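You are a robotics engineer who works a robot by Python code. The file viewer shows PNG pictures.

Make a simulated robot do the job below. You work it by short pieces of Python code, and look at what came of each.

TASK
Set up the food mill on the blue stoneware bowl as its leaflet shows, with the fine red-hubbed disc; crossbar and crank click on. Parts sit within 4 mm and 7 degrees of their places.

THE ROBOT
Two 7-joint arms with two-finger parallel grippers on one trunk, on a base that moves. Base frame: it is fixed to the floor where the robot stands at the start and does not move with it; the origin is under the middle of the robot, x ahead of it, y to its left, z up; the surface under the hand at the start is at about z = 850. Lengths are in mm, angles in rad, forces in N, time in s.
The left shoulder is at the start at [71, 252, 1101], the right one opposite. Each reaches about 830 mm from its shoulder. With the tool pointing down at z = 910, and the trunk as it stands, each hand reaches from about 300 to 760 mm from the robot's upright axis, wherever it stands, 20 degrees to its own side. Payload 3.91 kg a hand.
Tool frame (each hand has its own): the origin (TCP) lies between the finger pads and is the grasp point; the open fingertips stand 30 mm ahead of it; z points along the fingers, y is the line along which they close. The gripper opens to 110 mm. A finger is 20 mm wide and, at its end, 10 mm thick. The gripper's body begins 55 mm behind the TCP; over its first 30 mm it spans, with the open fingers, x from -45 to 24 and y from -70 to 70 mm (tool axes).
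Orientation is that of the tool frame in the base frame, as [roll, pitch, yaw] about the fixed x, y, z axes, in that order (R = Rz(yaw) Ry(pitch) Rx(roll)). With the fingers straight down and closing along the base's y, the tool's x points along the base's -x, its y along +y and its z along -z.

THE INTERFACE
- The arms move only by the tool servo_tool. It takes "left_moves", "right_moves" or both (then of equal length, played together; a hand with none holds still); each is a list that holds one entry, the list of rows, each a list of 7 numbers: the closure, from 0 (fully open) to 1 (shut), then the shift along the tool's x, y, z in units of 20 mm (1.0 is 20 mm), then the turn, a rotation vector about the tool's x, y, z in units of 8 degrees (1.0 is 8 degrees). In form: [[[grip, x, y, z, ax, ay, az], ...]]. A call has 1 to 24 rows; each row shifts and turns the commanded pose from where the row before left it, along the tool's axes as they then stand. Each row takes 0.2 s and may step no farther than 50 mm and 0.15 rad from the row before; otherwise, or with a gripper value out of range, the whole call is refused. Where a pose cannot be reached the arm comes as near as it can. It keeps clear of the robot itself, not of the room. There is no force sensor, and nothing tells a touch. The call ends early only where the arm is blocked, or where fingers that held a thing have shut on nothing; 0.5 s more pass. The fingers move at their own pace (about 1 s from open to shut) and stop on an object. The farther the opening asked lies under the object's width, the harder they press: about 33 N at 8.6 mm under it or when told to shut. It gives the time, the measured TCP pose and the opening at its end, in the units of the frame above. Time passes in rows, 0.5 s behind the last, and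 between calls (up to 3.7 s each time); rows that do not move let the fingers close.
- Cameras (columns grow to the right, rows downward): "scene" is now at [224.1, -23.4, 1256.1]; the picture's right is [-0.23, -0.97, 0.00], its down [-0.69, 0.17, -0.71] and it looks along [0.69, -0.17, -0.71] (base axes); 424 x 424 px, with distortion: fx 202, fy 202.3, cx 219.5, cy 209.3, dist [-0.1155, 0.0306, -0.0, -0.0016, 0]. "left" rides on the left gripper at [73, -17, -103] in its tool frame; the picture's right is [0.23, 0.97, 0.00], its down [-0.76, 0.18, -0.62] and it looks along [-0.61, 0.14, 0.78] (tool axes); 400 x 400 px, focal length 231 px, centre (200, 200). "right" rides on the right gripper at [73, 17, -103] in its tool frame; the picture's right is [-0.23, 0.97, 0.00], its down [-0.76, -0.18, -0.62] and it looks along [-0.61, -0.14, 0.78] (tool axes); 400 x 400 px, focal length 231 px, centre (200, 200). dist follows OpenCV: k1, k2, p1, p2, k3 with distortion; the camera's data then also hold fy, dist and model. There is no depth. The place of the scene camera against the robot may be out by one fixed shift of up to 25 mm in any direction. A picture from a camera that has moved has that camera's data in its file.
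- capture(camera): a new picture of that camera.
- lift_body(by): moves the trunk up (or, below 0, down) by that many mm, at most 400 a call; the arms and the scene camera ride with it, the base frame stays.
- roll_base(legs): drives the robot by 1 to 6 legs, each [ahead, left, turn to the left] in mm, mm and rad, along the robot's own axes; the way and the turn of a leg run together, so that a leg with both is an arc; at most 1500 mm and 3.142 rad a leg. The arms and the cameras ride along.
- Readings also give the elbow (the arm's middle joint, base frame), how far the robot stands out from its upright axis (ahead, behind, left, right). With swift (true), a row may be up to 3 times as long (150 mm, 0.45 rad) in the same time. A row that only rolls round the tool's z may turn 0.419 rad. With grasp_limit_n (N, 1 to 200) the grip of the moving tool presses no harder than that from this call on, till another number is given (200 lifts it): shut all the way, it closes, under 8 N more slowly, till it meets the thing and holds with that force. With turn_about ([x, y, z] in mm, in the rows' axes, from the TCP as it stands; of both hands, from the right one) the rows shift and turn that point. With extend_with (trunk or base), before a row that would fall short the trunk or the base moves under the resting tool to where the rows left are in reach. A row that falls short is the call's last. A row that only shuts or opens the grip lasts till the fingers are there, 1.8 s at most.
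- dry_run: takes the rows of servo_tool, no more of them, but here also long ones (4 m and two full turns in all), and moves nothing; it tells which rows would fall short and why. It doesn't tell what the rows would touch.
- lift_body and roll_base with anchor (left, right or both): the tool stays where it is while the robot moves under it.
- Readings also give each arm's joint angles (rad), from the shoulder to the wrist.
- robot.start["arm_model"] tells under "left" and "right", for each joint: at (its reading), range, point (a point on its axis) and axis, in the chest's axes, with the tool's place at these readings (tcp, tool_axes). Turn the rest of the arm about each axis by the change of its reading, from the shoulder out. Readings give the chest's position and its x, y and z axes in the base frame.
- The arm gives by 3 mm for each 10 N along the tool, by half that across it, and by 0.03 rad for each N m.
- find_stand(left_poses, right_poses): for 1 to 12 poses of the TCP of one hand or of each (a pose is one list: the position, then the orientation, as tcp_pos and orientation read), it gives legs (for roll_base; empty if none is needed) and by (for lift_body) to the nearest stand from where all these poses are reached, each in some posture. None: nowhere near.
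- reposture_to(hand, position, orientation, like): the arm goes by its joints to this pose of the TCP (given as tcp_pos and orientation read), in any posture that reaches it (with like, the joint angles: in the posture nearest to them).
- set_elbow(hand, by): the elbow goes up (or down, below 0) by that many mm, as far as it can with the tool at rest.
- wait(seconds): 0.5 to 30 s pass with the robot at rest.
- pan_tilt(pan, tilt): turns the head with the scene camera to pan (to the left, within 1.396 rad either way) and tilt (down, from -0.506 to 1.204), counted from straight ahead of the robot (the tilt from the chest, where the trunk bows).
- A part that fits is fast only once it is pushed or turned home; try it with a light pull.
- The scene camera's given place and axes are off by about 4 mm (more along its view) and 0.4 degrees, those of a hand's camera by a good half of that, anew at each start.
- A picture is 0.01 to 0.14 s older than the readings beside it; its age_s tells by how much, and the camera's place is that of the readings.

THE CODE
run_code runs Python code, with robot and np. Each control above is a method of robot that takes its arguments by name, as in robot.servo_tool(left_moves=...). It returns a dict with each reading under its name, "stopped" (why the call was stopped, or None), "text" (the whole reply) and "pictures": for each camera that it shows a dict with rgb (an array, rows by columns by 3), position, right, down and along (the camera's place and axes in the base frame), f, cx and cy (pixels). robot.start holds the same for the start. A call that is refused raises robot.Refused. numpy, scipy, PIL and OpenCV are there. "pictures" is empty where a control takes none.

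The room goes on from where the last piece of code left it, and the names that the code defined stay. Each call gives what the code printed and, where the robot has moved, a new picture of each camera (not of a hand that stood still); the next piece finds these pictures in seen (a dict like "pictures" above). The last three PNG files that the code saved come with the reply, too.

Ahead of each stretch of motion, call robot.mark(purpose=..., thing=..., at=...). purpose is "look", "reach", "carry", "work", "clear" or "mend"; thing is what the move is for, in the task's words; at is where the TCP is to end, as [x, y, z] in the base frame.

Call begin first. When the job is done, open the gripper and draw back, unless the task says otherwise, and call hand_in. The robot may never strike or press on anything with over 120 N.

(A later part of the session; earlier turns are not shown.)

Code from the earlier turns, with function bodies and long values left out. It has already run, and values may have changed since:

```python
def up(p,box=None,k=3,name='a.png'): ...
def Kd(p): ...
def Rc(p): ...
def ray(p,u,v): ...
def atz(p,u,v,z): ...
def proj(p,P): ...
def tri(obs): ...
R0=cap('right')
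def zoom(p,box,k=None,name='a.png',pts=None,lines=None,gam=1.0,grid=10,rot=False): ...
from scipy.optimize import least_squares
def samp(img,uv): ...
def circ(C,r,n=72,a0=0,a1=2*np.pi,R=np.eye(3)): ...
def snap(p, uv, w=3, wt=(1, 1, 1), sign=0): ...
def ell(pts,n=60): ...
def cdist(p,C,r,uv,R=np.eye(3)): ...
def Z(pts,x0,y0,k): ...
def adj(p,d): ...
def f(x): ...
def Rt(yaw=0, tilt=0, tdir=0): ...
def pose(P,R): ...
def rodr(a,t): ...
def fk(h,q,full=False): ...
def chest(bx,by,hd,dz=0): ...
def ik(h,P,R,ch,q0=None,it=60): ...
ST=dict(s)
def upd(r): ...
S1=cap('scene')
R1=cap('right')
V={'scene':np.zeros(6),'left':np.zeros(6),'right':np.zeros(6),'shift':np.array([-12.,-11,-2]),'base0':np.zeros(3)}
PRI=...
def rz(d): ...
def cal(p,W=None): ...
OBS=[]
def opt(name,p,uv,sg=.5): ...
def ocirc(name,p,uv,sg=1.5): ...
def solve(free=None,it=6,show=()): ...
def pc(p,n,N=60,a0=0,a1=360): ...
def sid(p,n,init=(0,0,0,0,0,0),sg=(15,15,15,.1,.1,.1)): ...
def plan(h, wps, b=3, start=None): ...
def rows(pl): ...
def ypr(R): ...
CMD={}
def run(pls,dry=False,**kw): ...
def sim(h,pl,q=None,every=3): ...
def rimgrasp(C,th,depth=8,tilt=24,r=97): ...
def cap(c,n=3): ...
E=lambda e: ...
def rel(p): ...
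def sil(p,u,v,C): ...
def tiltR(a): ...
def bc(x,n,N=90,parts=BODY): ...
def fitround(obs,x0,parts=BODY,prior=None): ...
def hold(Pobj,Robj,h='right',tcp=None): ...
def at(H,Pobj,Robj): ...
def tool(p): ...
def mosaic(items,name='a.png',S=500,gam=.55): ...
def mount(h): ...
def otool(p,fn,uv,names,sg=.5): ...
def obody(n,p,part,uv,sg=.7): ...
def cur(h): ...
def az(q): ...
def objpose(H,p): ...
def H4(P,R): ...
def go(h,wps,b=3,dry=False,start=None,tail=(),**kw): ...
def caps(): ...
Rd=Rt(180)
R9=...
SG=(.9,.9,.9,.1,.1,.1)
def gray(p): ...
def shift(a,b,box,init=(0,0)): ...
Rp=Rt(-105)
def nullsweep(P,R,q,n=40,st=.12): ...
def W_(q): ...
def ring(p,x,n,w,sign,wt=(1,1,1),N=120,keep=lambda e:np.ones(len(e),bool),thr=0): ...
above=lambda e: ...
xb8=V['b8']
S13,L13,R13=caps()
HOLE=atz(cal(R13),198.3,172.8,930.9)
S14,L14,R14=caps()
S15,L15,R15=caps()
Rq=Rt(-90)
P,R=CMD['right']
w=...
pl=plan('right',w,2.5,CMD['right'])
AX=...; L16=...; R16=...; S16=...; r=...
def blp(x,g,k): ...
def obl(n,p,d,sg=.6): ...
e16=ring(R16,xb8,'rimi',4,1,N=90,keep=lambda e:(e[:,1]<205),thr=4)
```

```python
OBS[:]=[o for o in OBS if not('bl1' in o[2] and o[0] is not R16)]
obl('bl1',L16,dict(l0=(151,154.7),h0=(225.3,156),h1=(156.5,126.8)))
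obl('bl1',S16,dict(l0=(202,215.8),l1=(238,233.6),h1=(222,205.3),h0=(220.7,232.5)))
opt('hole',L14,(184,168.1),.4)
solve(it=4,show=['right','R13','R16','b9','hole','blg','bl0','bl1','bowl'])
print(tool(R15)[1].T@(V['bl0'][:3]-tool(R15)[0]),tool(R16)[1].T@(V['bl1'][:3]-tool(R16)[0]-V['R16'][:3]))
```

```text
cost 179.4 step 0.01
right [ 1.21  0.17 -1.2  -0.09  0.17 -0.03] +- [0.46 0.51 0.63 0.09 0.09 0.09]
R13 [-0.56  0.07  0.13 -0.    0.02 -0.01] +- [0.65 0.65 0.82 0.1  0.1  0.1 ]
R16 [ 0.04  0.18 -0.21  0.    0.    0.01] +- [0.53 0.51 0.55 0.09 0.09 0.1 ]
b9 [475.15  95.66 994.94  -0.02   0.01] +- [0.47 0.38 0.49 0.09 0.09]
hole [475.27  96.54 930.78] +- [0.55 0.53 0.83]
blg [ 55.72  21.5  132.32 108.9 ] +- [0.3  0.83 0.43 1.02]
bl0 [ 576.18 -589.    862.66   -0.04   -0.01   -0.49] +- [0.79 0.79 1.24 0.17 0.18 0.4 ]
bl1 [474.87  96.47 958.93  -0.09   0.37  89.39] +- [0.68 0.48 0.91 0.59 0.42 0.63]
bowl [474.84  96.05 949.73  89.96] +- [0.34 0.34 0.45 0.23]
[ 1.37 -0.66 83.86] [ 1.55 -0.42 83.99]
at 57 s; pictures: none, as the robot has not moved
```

```python
P,R=CMD['right']
r=go('right',[(P+[.2,-1.5,-23],R,0,8)],1.5)
S17,L17,R17=caps()
pin_t=tool(R16)[1].T@(V['bl1'][:3]-tool(R16)[0]-V['R16'][:3])
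def regR(p,ref_n='b9',keep=lambda e:(e[:,1]<205)):
    # the right camera's position error from the mill's rim
    c=cal(p);x=V[ref_n];e=ring(p,x,'rimi',5,1,N=150,keep=keep,thr=4);r_=V['rim'][3]-V['wall'][0]
    o=least_squares(lambda d:np.r_[cdist(c,x[:3]-d,r_,e),d/1.5],np.zeros(3),loss='soft_l1');print('reg',o.x,len(e),np.sqrt(np.mean(o.fun**2)).round(2));return o.x
d=regR(R17);Pt,Rt_=tool(R17);pin=Pt+d+Rt_@pin_t;print('pin',pin,'hole',V['hole'])
print('left shift',shift(L16,L17,(186,105,212,128),(-3,16)),proj(cal(L17),Pt+d+[-10,0,-25])-proj(cal(L16),tool(R16)[0]+V['R16'][:3]+[-10,0,-25]))
mosaic([(R17,(175,105,220,150),dict(pts=proj(cal(R17),[V['hole']-d,pin-d]),lines=[pc(R17,[*(V['hole']-d),11]),pc(R17,[*(V['hole']-d),4.3])])),(L17,(160,125,215,180),dict(lines=[AX(L17,V['hole'])]))])
```

```text
right 5 rows t 58.7 P [ 474.61   94.36 1021.29] err [-1.19 -0.44 -0.71] rot err [ 0.01  0.02 -0.06] gap 9.5 q [2.304, 0.234, -1.592, 1.138, -1.391, 1.686, 0.15] stopped None
reg [ 0.06 -0.57  0.24] 64 0.14
pin [474.23  95.36 937.54] hole [475.27  96.54 930.78]
left shift (array([-2.19, 14.04]), 0.831) [[-2.61 14.78]]
/tmp/t.bmp u=174.5+X/11.1111, v=104.5+Y/11.1111
/tmp/t.bmp u=159.5+X/9.09091, v=124.5+Y/9.09091
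at 59 s; pictures: scene, right, a.png
```

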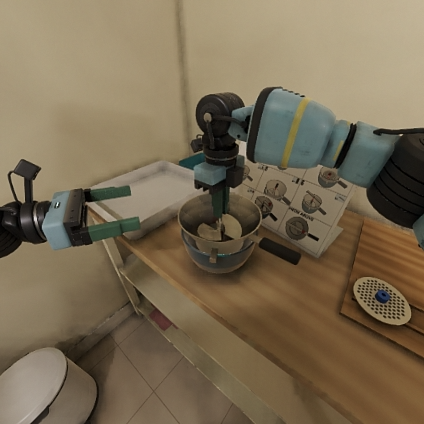

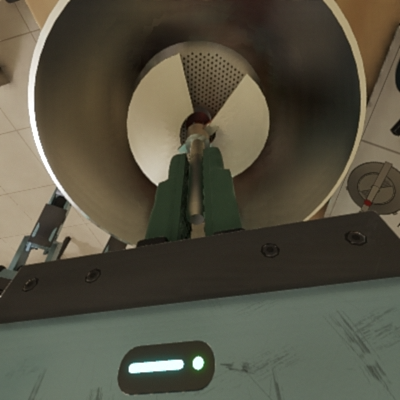

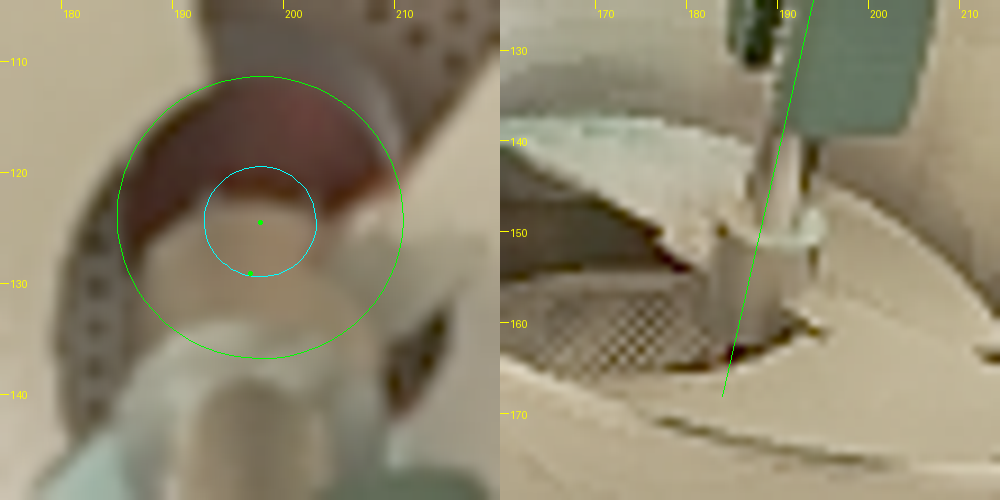

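```python
P,R=CMD['right']
r=go('right',[(P+[.9,.9,-2.5],R,0,2.5),(P+[.9,.9,-17.5],R,0,3.5)],1)
S18,L18,R18=caps()
d=regR(R18);Pt,Rt_=tool(R18);pin=Pt+d+Rt_@pin_t;print('pin',pin,'hole',V['hole'])
print('in hand',shift(R16,R18,(165,45,190,70)),shift(R16,R18,(235,65,260,90)),shift(R16,R18,(190,208,204,228)),'mill',shift(L14,L18,(110,150,140,175)))
zoom(R18,(100,20,300,240),None,'a.png',gam=.6,pts=[(179,52),(246.7,72.8),(196.2,218.6)])
zoom(L18,(100,80,280,200),6,'b.png',gam=.8,lines=[AX(L18,V['hole'])])
```

```text
right 7 rows t 60.4 P [ 476.21   94.95 1004.08] err [-0.49 -0.75 -0.42] rot err [ 0.12  0.08 -0.06] gap 9.5 q [2.278, 0.237, -1.6, 1.145, -1.408, 1.66, 0.152] stopped None
reg [-0.1  -0.19  0.29] 56 0.18
pin [475.57  96.48 920.38] hole [475.27  96.54 930.78]
in hand (array([-0.68,  1.21]), 0.893) (array([-0.33,  0.02]), 0.978) (array([ 0.08, -0.46]), 0.699) mill (array([0.05, 0.19]), 0.981)
a.png u=99.5+X/4.54545, v=19.5+Y/4.54545
b.png u=99.5+X/6, v=79.5+Y/6
at 60 s; pictures: scene, right, a.png, b.png
```

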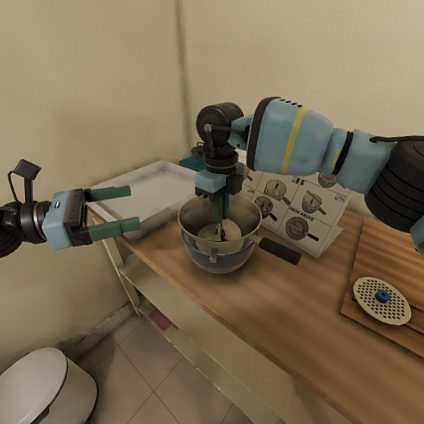

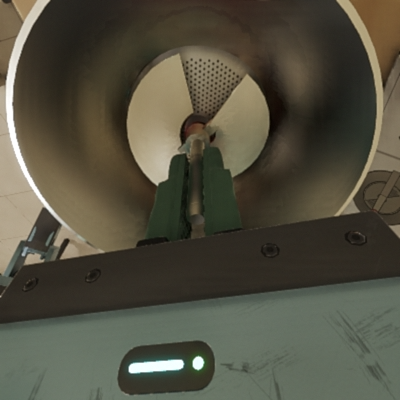

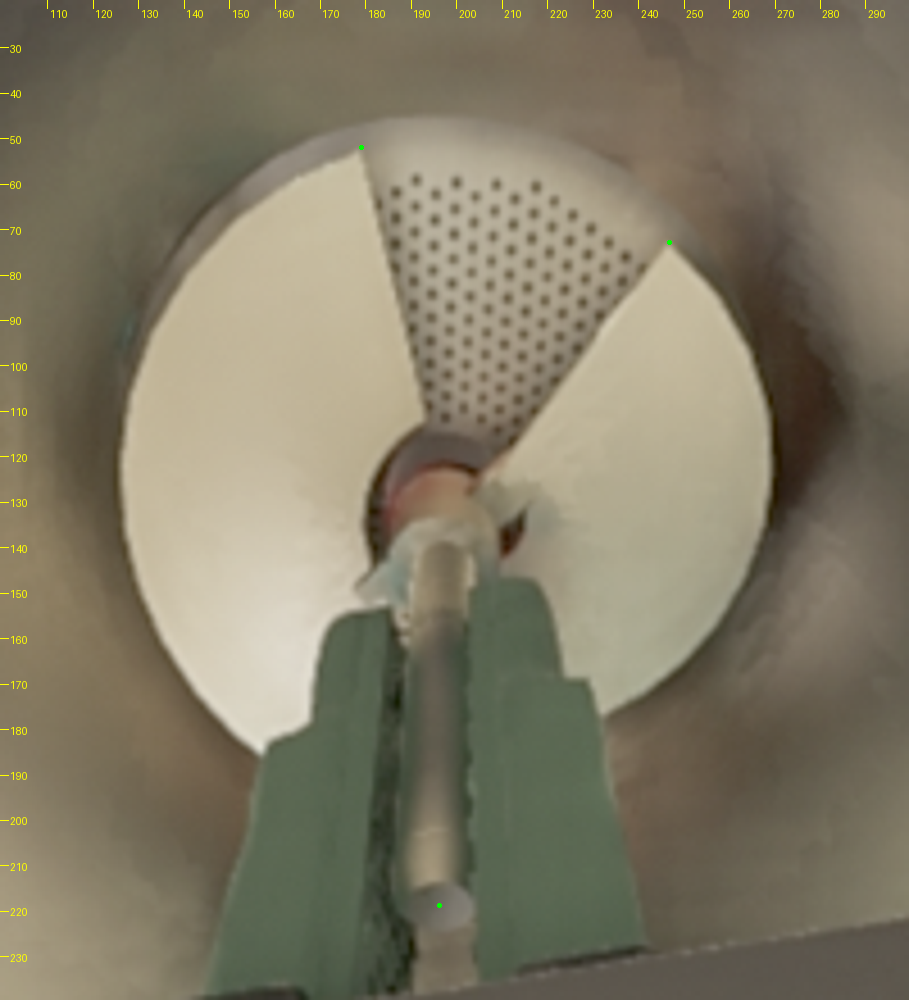

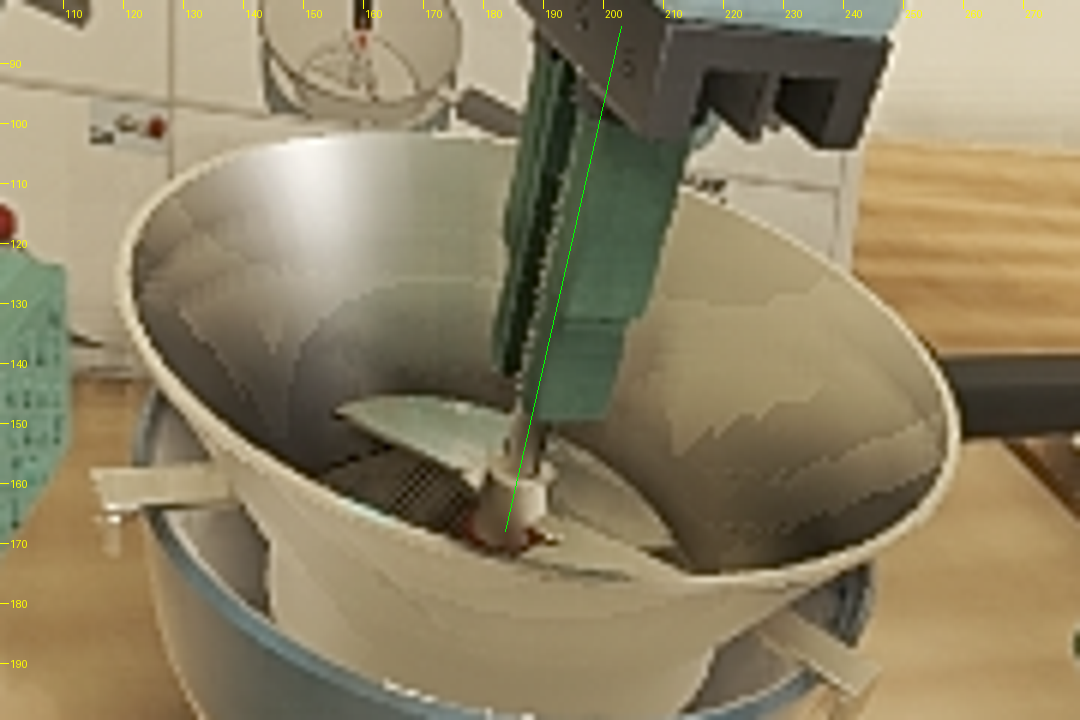

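```python
P,R=CMD['right']
r=run({'right':[(P,R,0),(P+[0,0,-.8],R,0),(P+[0,0,-.8],R,0),(P+[0,0,-.8],R,40)]})
S19,L19,R19=caps()
zoom(R19,(100,20,300,240),None,'a.png',gam=.6,pts=[(179,52),(246.7,72.8),(196.2,218.6)])
zoom(L19,(100,80,280,200),6,'b.png',gam=.8,lines=[AX(L19,V['hole'])])
print(V['sptop'])
sp=V['sptop'][:2]
mosaic([(R15,(0,0,80,40),dict(lines=[pc(R15,[*sp,z,9.5]) for z in(860,901)])),(R14,(50,0,130,40),dict(lines=[pc(R14,[*sp,z,9.5]) for z in(860,901)])),(R1,(5,80,55,115),dict(lines=[pc(R1,[*sp,z,9.5]) for z in(860,901)])),(L14,(295,100,355,142),dict(lines=[pc(L14,[*sp,z,9.5]) for z in(860,901)]))],'c.png',gam=.8)
```

```text
right 3 rows t 61.3 P [ 476.3    95.25 1002.3 ] err [-0.4  -0.45 -1.4 ] rot err [ 0.04 -0.15 -0.15] gap 40.3 q [2.276, 0.239, -1.602, 1.15, -1.41, 1.656, 0.154] stopped None
a.png u=99.5+X/4.54545, v=19.5+Y/4.54545
b.png u=99.5+X/6, v=79.5+Y/6
[ 677.32 -524.54  899.13]
/tmp/t.bmp u=-0.5+X/6.25, v=-0.5+Y/6.25
/tmp/t.bmp u=49.5+X/6.25, v=-0.5+Y/6.25
/tmp/t.bmp u=4.5+X/10, v=79.5+Y/10
/tmp/t.bmp u=294.5+X/8.33333, v=99.5+Y/8.33333
at 61 s; pictures: scene, right, a.png, b.png, c.png
```

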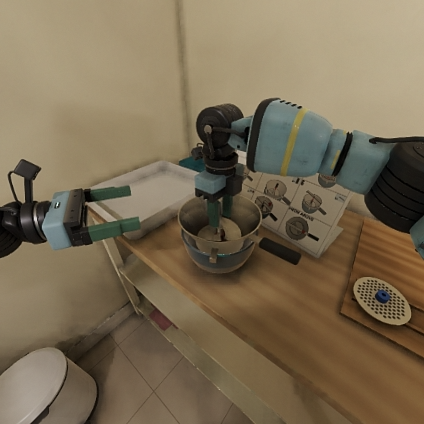

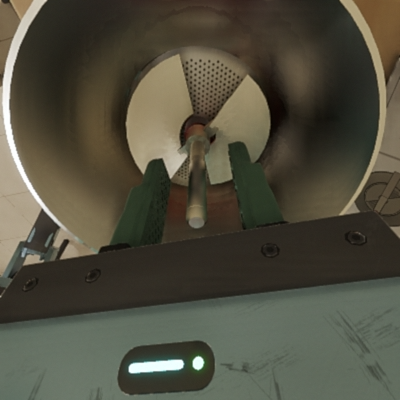

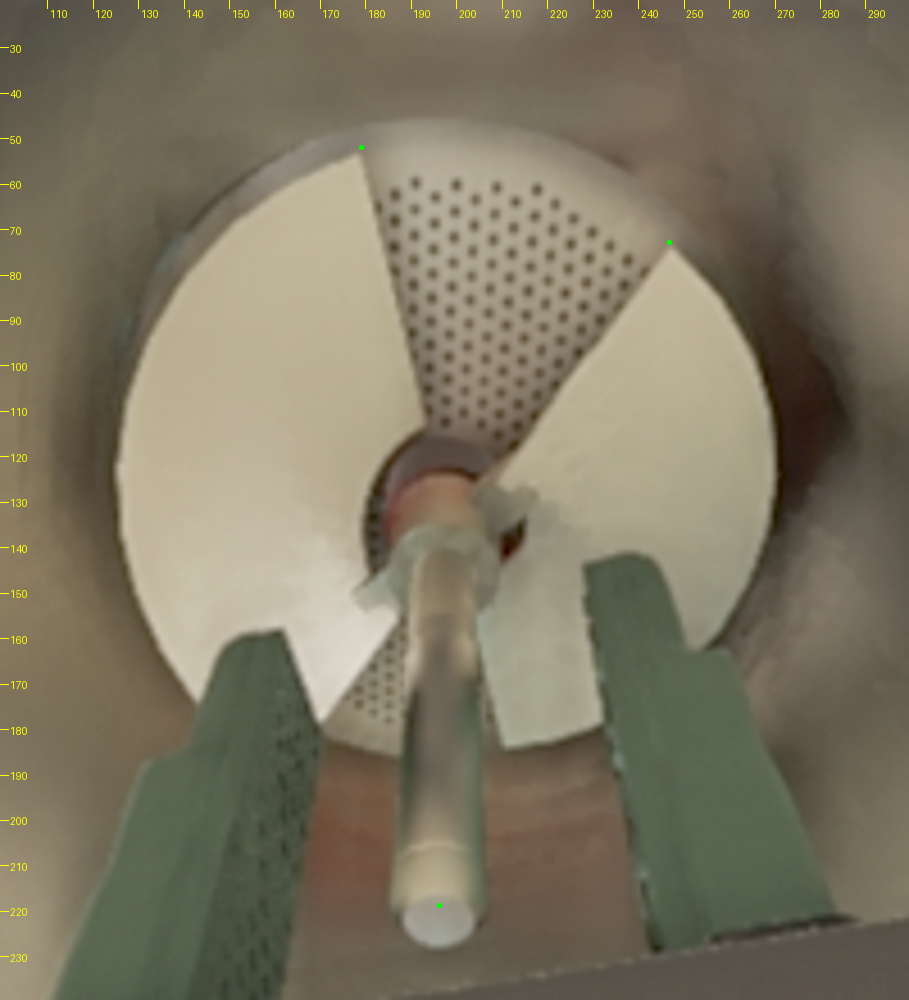

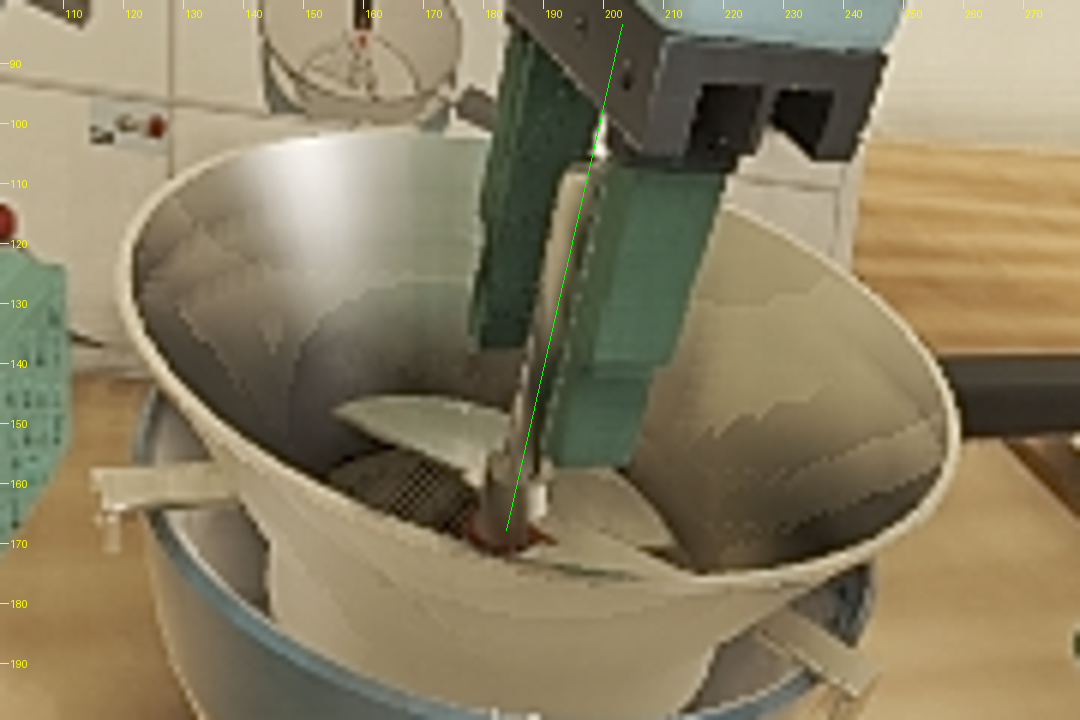

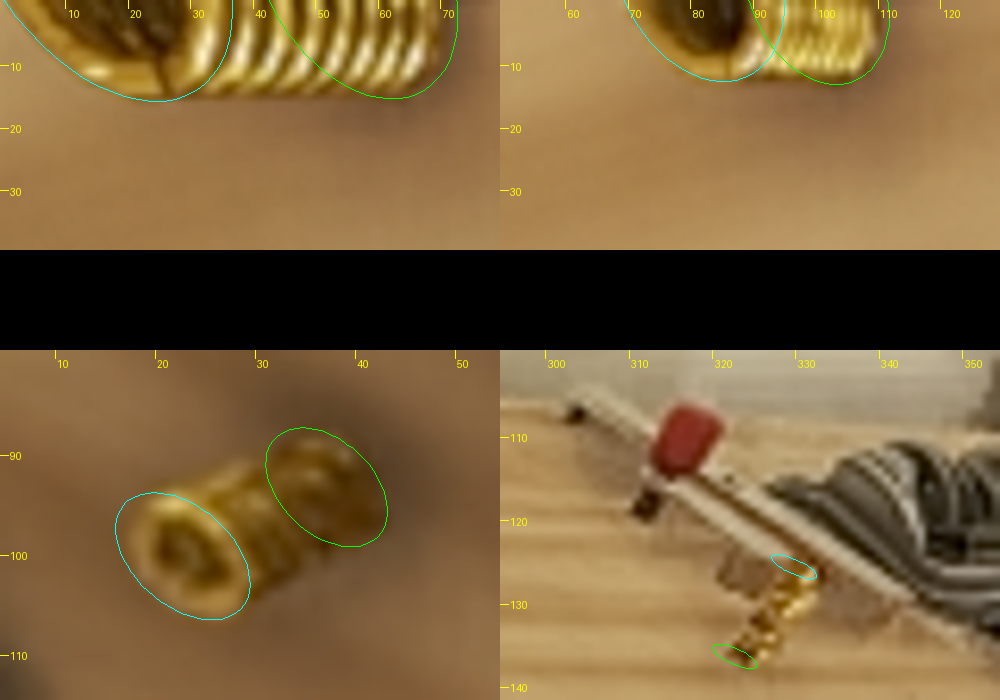

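```python
robot.mark(purpose='reach',thing='spring',at=[677.5,-524.5,908])
P,R=CMD['right']
w=[(P+[0,0,75],R,40,28),((660,-480,985),Rd,40,49),((677,-524.5,945),Rd,40,28)]
pl=plan('right',w,2.5,CMD['right']);print(len(pl));sim('right',pl)
r=go('right',w,2.5,dry=True)
if 'every row' in r['text']:
    r=go('right',w,2.5)
    S20,L20,R20=caps()
    zoom(R20,(150,100,250,200),None,'a.png',gam=.8,lines=[pc(R20,[*sp,z,9]) for z in(861,900)])
    zoom(L20,(150,90,240,185),None,'b.png',gam=.8,lines=[AX(L20,V['hole'])])
    zoom(S20,(185,185,255,245),None,'c.png',gam=.6,lines=[AX(S20,V['hole'])])
```

```text
21
0 [ 477.   96. 1004.] [ 2.28  0.24 -1.6   1.15 -1.41  1.66  0.15] 0.0 elbow [ 494. -211. 1162.]
3 [ 477.   95. 1051.] [ 2.35  0.22 -1.57  1.09 -1.37  1.73  0.13] 0.0 elbow [ 486. -209. 1186.]
6 [ 507.    2. 1063.] [ 2.39  0.52 -1.57  1.46 -1.33  1.75  0.45] 0.0 elbow [ 536. -299. 1191.]
9 [ 550. -136. 1041.] [ 2.41  0.95 -1.59  1.83 -1.33  1.75  0.76] 0.0 elbow [ 561. -438. 1169.]
12 [ 594. -273. 1019.] [ 2.43  1.36 -1.62  1.99 -1.39  1.8   0.89] 0.0 elbow [ 530. -565. 1133.]
15 [ 638. -411.  996.] [ 2.44  1.7  -1.62  1.94 -1.51  1.86  0.87] 0.0 elbow [ 468. -651. 1095.]
18 [ 671. -508.  959.] [ 2.42  1.87 -1.66  1.78 -1.62  1.81  0.73] 0.0 elbow [ 427. -684. 1077.]
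20 [ 677. -524.  945.] [ 2.41  1.89 -1.68  1.75 -1.64  1.77  0.67] 0.0 elbow [ 422. -688. 1075.]
20 rows: every row is in reach
right 20 rows t 65.6 P [ 679.14 -528.16  945.11] err [ 2.14 -3.66  0.11] rot err [ 0.17  0.12 -0.13] gap 40.3 q [2.44, 1.888, -1.716, 1.731, -1.644, 1.778, 0.654] stopped None
a.png u=149.5+X/10, v=99.5+Y/10
b.png u=149.5+X/10.5263, v=89.5+Y/10.5263
c.png u=184.5+X/14.2857, v=184.5+Y/14.2857
at 66 s; pictures: scene, right, a.png, b.png, c.png
```

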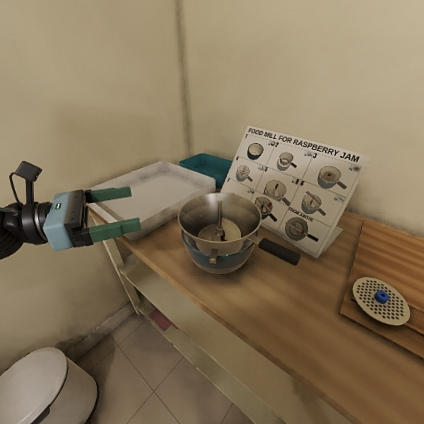

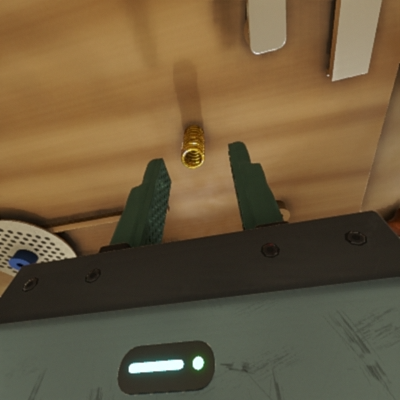

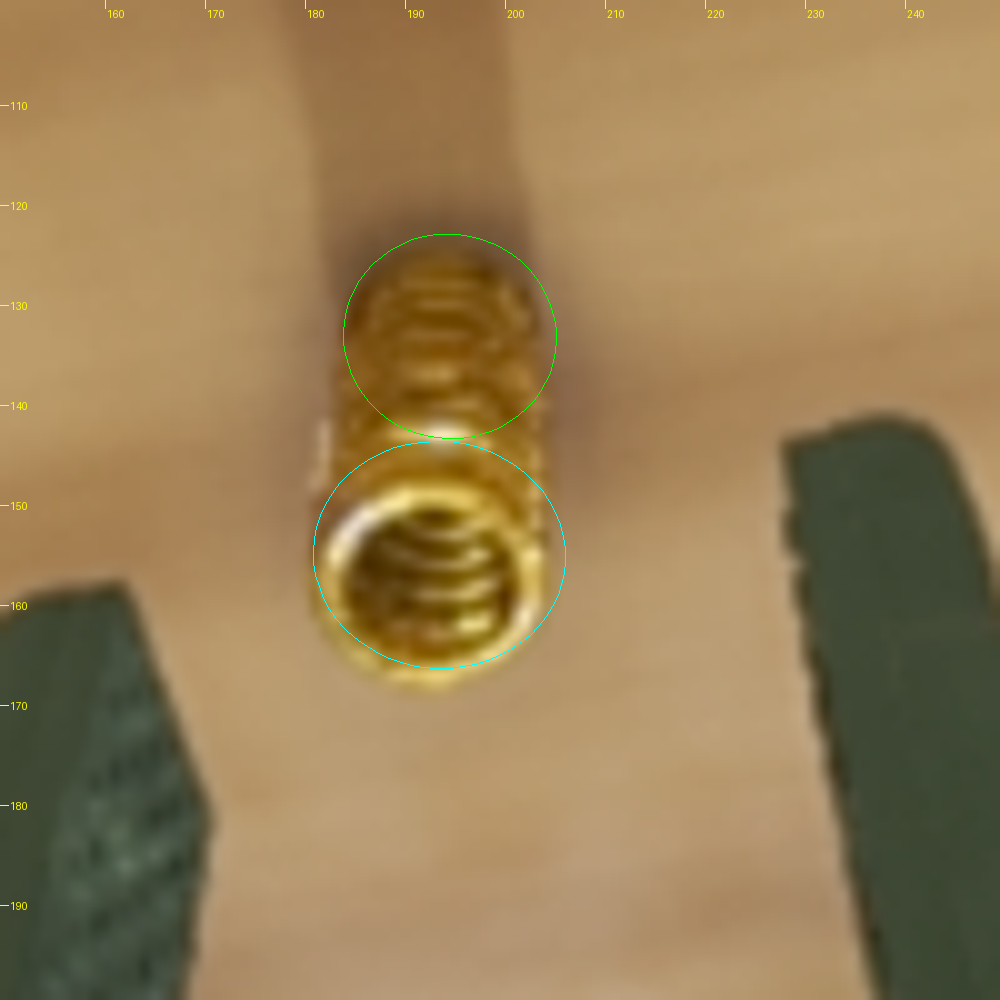

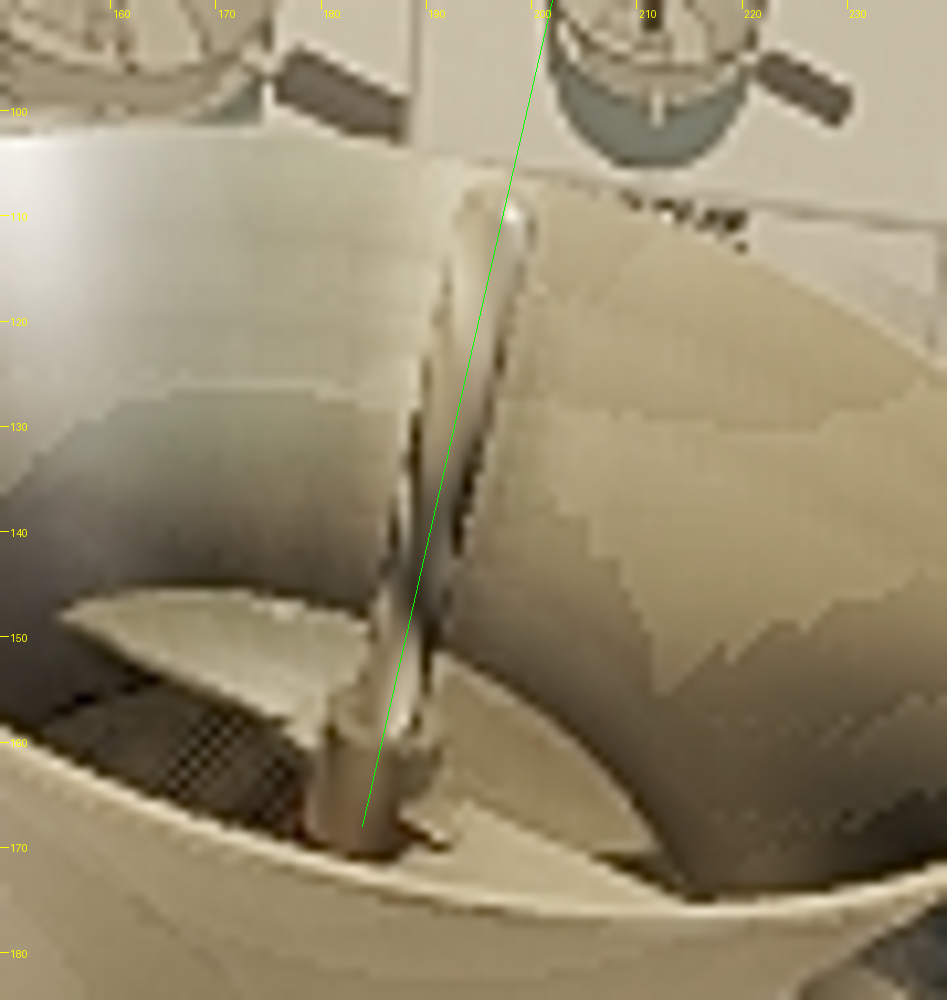

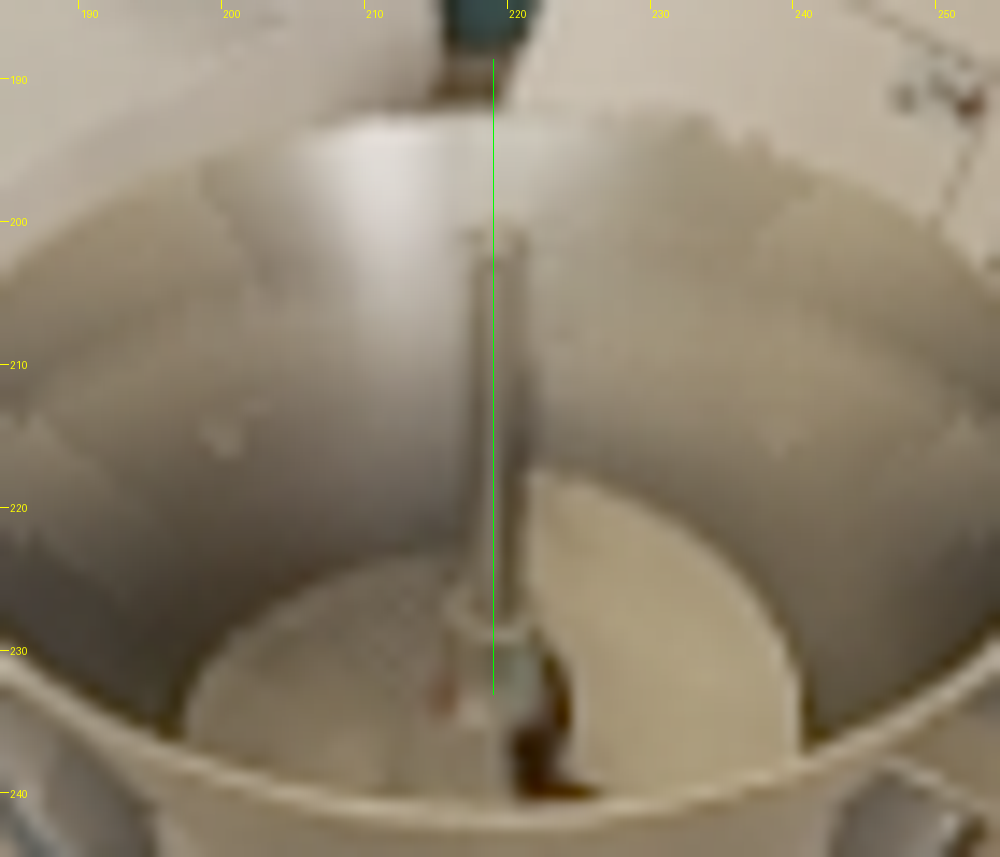

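```python
spt,e=tri([(cal(R20),192.3,158),(cal(R1),23.7,99.8),(cal(S1),279,198.8)]);print(spt,e,atz(cal(R20),192.3,158,901),ST['right_tcp_pos'],ST['chest position'],L20['position'])
spt=atz(cal(R20),192.3,158,901)
tg=np.array([spt[0]-1.3,spt[1]+1.8,910.5])
r=go('right',[(tg+[0,0,22],Rd,36,10),(tg,Rd,32,12)],1.5)
R21=cap('right');print(tool(R21)[0])
zoom(R21,(150,110,250,210),None,'a.png',gam=.8,lines=[pc(R21,[*spt[:2],z,8.5]) for z in(860,901)]+[proj(cal(R21),[tool(R21)[0]+[0,0,z] for z in(0,-50)])])
```

```text
[ 675.82 -523.32  900.32] [array([-0.01, -0.24]), array([ 0.39, -0.07]), array([ 0.1 , -0.13])] [ 675.99 -523.39  901.  ] [678.6, -528.3, 943.9] [39.0, -250.9, 1114.0] [ 208.1  242.1 1153.1]
right 5 rows t 67.1 P [ 674.11 -522.76  908.68] err [-0.58 -1.17 -1.82] rot err [ 0.18  0.03 -0.12] gap 32.5 q [2.391, 1.904, -1.785, 1.759, -1.651, 1.662, 0.674] stopped None
[ 674.11 -522.76  908.68]
a.png u=149.5+X/10, v=109.5+Y/10
at 67 s; pictures: scene, right, a.png
```

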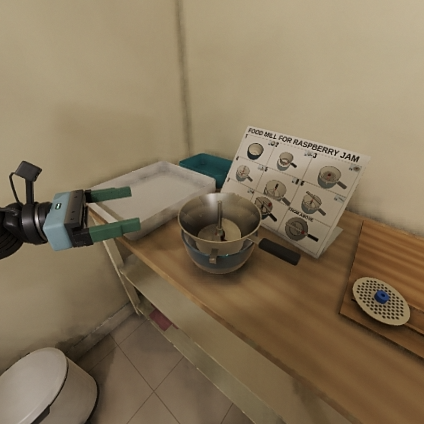

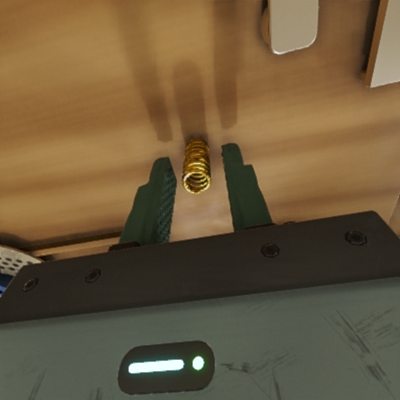

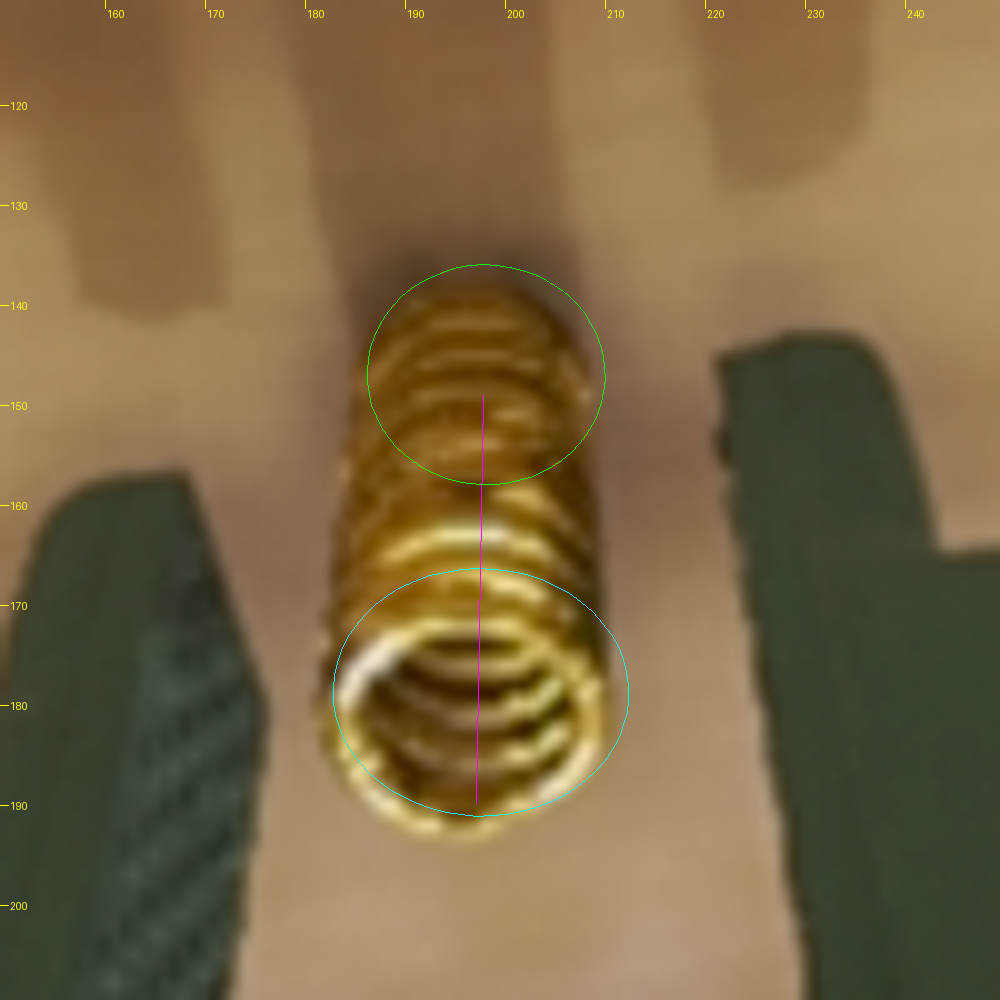

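```python
P,R=CMD['right']
r=run({'right':[(P,R,32),(P,R,0)]},grasp_limit_n=18)
R22=cap('right')
robot.mark(purpose='carry',thing='spring',at=[475.4,96.4,996])
w=[(P+[0,0,45],R,0,24),((590,-290,1000),Rt(-150),0,48),((500,10,1104),Rt(-108),0,48),((475.8,96,1104),Rp,0,35),((475.8,96,1088),Rp,0,10)]
pl=plan('right',w,2.5,CMD['right']);print(len(pl))
r=go('right',w,2.5,dry=True)
if 'every row' in r['text'] and 12<ST['right_finger_gap']<20:
    r=go('right',w,2.5)
    S23,L23,R23=caps()
    zoom(R23,(150,100,250,200),None,'a.png',gam=.8,lines=[AX(R23,V['hole'])])
    zoom(L23,(165,50,245,135),None,'b.png',gam=.8,lines=[AX(L23,V['hole'])])
    zoom(S23,(190,160,250,220),None,'c.png',gam=.6,lines=[AX(S23,V['hole'])])
```

```text
right 1 rows t 68.1 P [ 674.01 -522.75  908.49] err [-0.67 -1.16 -2.01] rot err [ 0.18  0.03 -0.13] gap 16.8 q [2.391, 1.904, -1.785, 1.759, -1.651, 1.662, 0.674] stopped None
22
21 rows: every row is in reach
right 21 rows t 72.6 P [ 475.37   94.29 1085.01] err [-0.43 -1.71 -2.99] rot err [ 0.06 -0.2  -0.16] gap 16.8 q [2.416, 0.185, -1.588, 1.018, -1.321, 1.773, 0.356] stopped None
a.png u=149.5+X/10, v=99.5+Y/10
b.png u=164.5+X/11.7647, v=49.5+Y/11.7647
c.png u=189.5+X/16.6667, v=159.5+Y/16.6667
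at 73 s; pictures: scene, right, a.png, b.png, c.png
```

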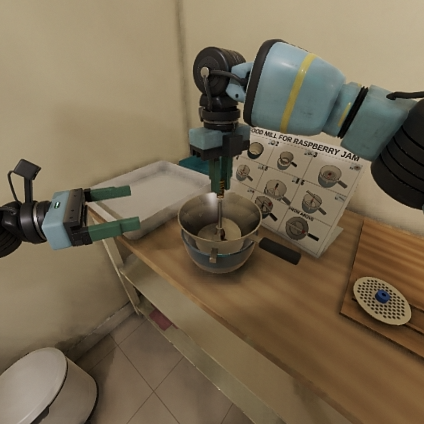

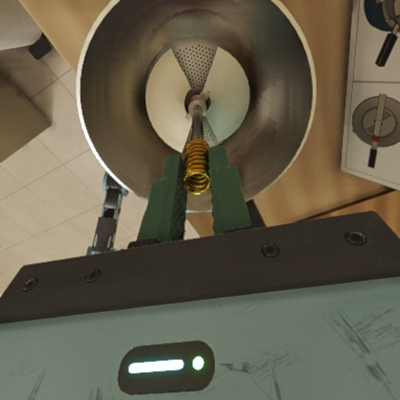

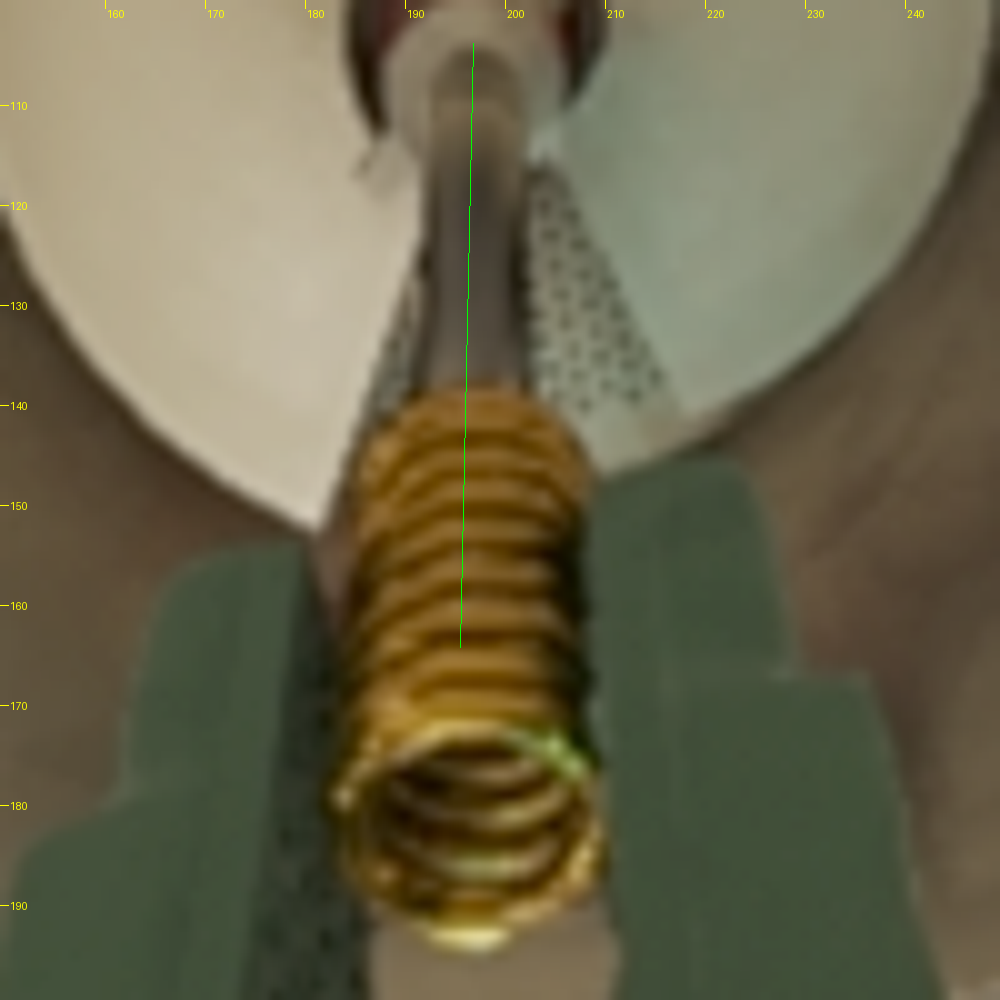

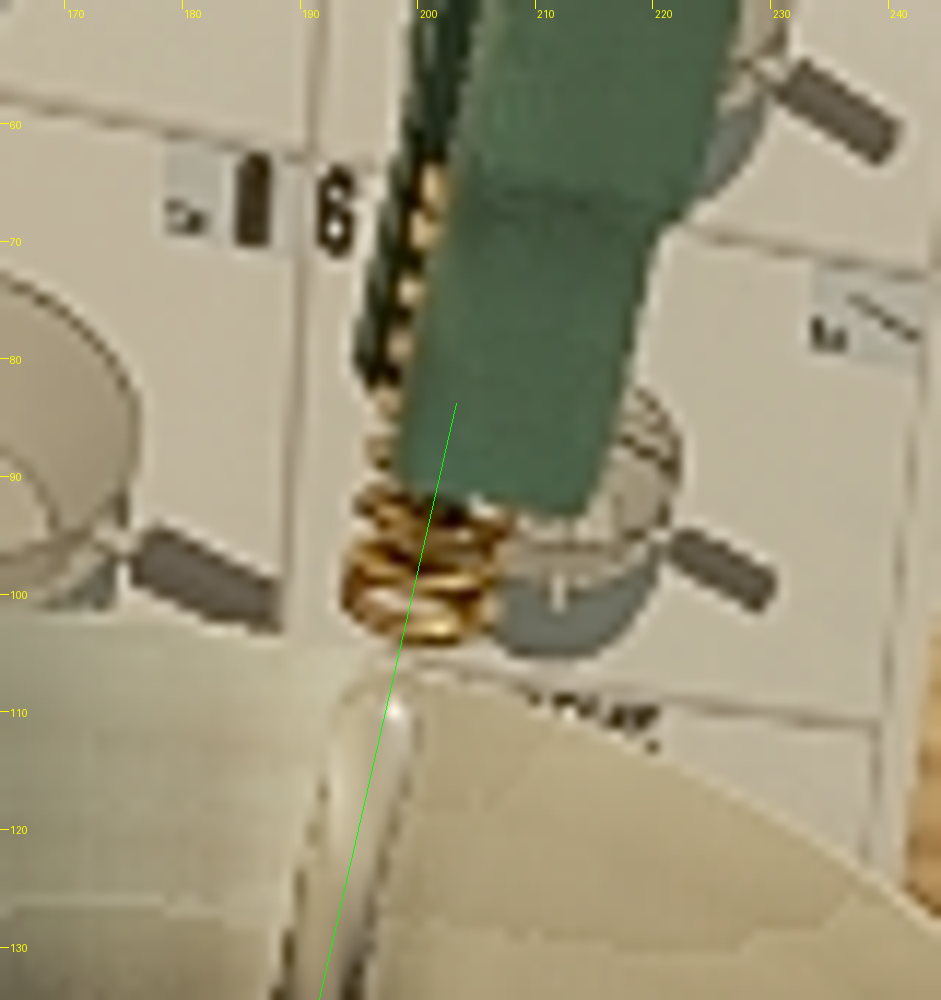

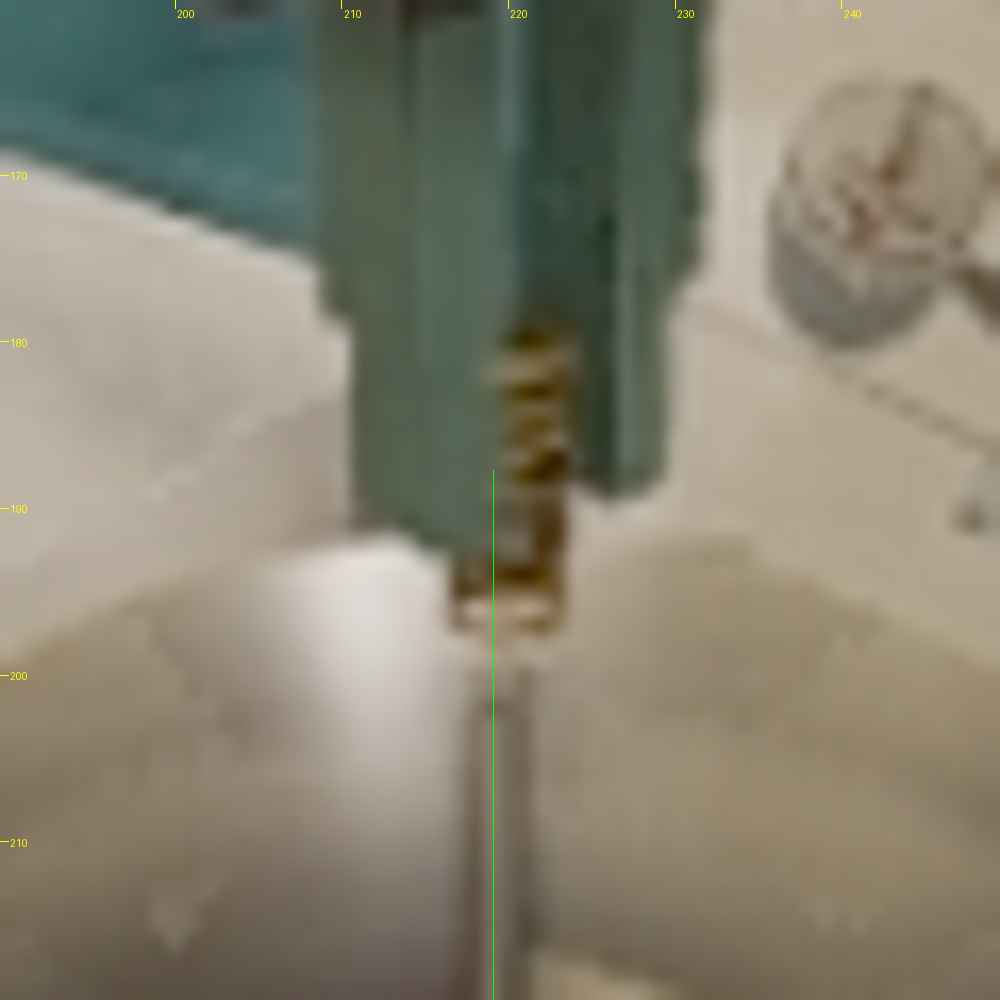

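```python
print(tri([(cal(L23),200,100.7),(cal(R23),196.9,148.5),(cal(S23),219.9,196.6)]),tri([(cal(L23),196.7,109),(cal(R19),196.2,222.3),(cal(S20),219.2,201)]))
P,R=CMD['right']
r=go('right',[(P+[.8,.7,-8],R,0,4)],1)
S24,L24,R24=caps()
mosaic([(R24,(170,115,220,165),dict(lines=[AX(R24,V['hole'])])),(L24,(178,85,218,125),dict(lines=[AX(L24,V['hole'])],gam=1.3)),(S24,(204,185,234,215),dict(lines=[AX(S24,V['hole'])]))],gam=.9)
```

```text
(array([ 476.09,   95.44, 1038.1 ]), [array([-0.31,  0.63]), array([0.71, 0.99]), array([-0.17, -0.25])]) (array([ 476.1 ,   96.51, 1028.06]), [array([ 0.51, -0.15]), array([-0.42, -1.79]), array([ 0.07, -0.13])])
right 4 rows t 73.6 P [ 475.29   95.5  1078.86] err [-1.31 -1.2  -1.14] rot err [ 0.17 -0.25 -0.21] gap 16.8 q [2.403, 0.187, -1.592, 1.026, -1.326, 1.761, 0.36] stopped None
/tmp/t.bmp u=169.5+X/10, v=114.5+Y/10
/tmp/t.bmp u=177.5+X/12.5, v=84.5+Y/12.5
/tmp/t.bmp u=203.5+X/16.6667, v=184.5+Y/16.6667
at 74 s; pictures: scene, right, a.png
```

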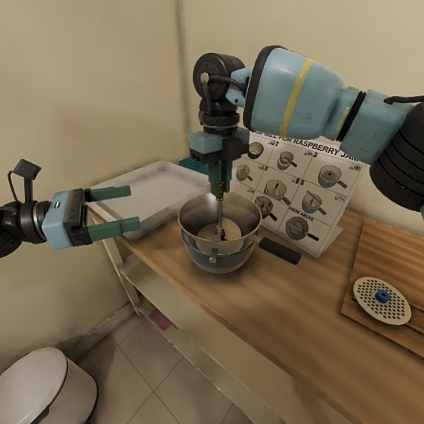

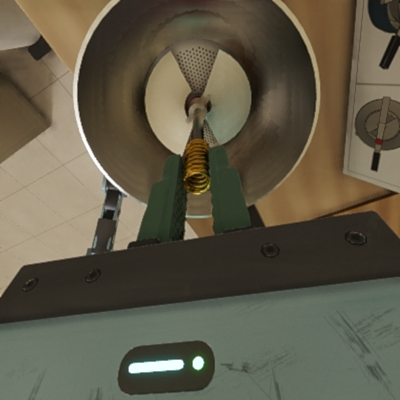

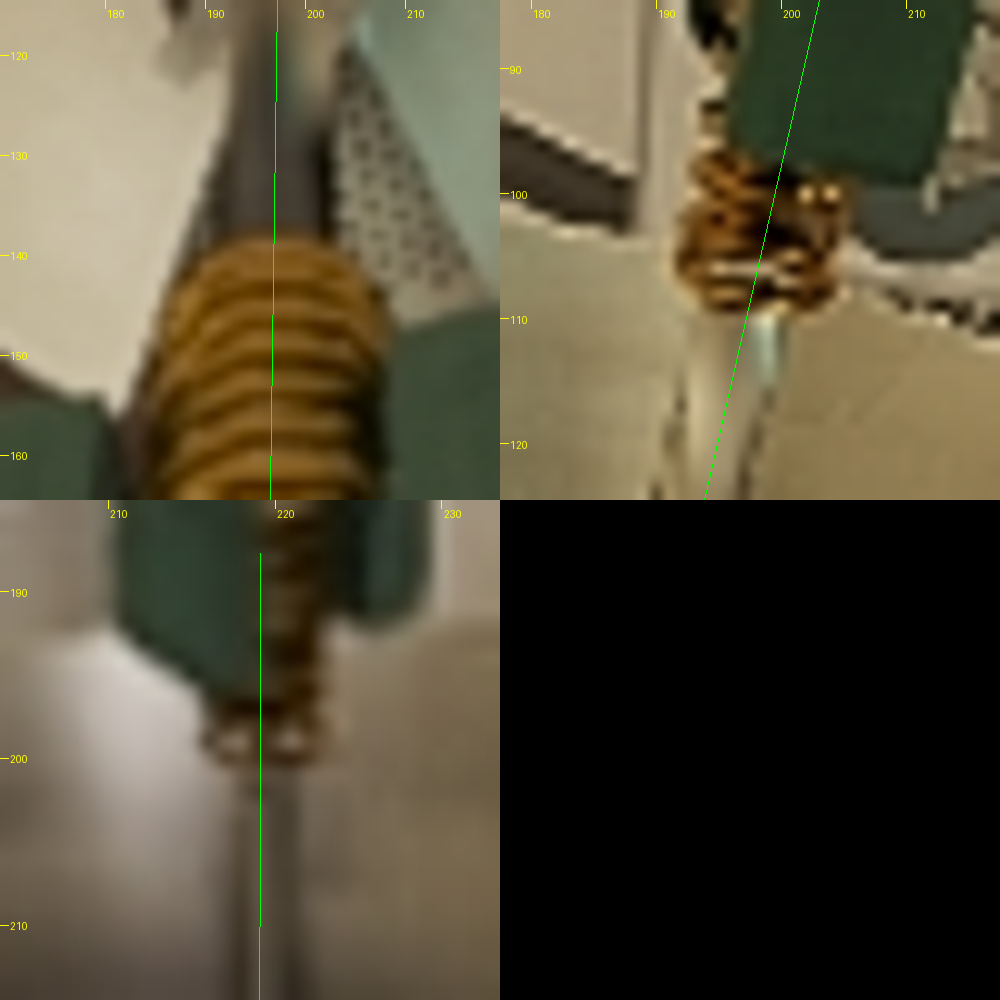

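```python
P,R=CMD['right']
r=go('right',[(P+[.1,.3,-12],R,0,4),(P+[-.2,.1,-72],R,0,11),(P+[-.2,.1,-81],R,0,5)],1.5)
S25,L25,R25=caps();print(shift(R24,R25,(184,140,208,168)),'mill',shift(L14,L25,(110,150,140,175)))
zoom(R25,(130,100,270,245),None,'a.png',gam=.7)
zoom(L25,(150,90,240,185),None,'b.png',gam=.8,lines=[AX(L25,V['hole'])])
```

```text
right 12 rows t 76.3 P [475.99  96.87 999.71] err [-0.41  0.07  0.71] rot err [ 0.01 -0.12 -0.1 ] gap 16.8 q [2.288, 0.232, -1.632, 1.145, -1.391, 1.637, 0.414] stopped None
(array([1.93, 0.36]), 0.616) mill (array([-0.04,  0.31]), 0.974)
a.png u=129.5+X/6.89655, v=99.5+Y/6.89655
b.png u=149.5+X/10.5263, v=89.5+Y/10.5263
at 76 s; pictures: scene, right, a.png, b.png
```

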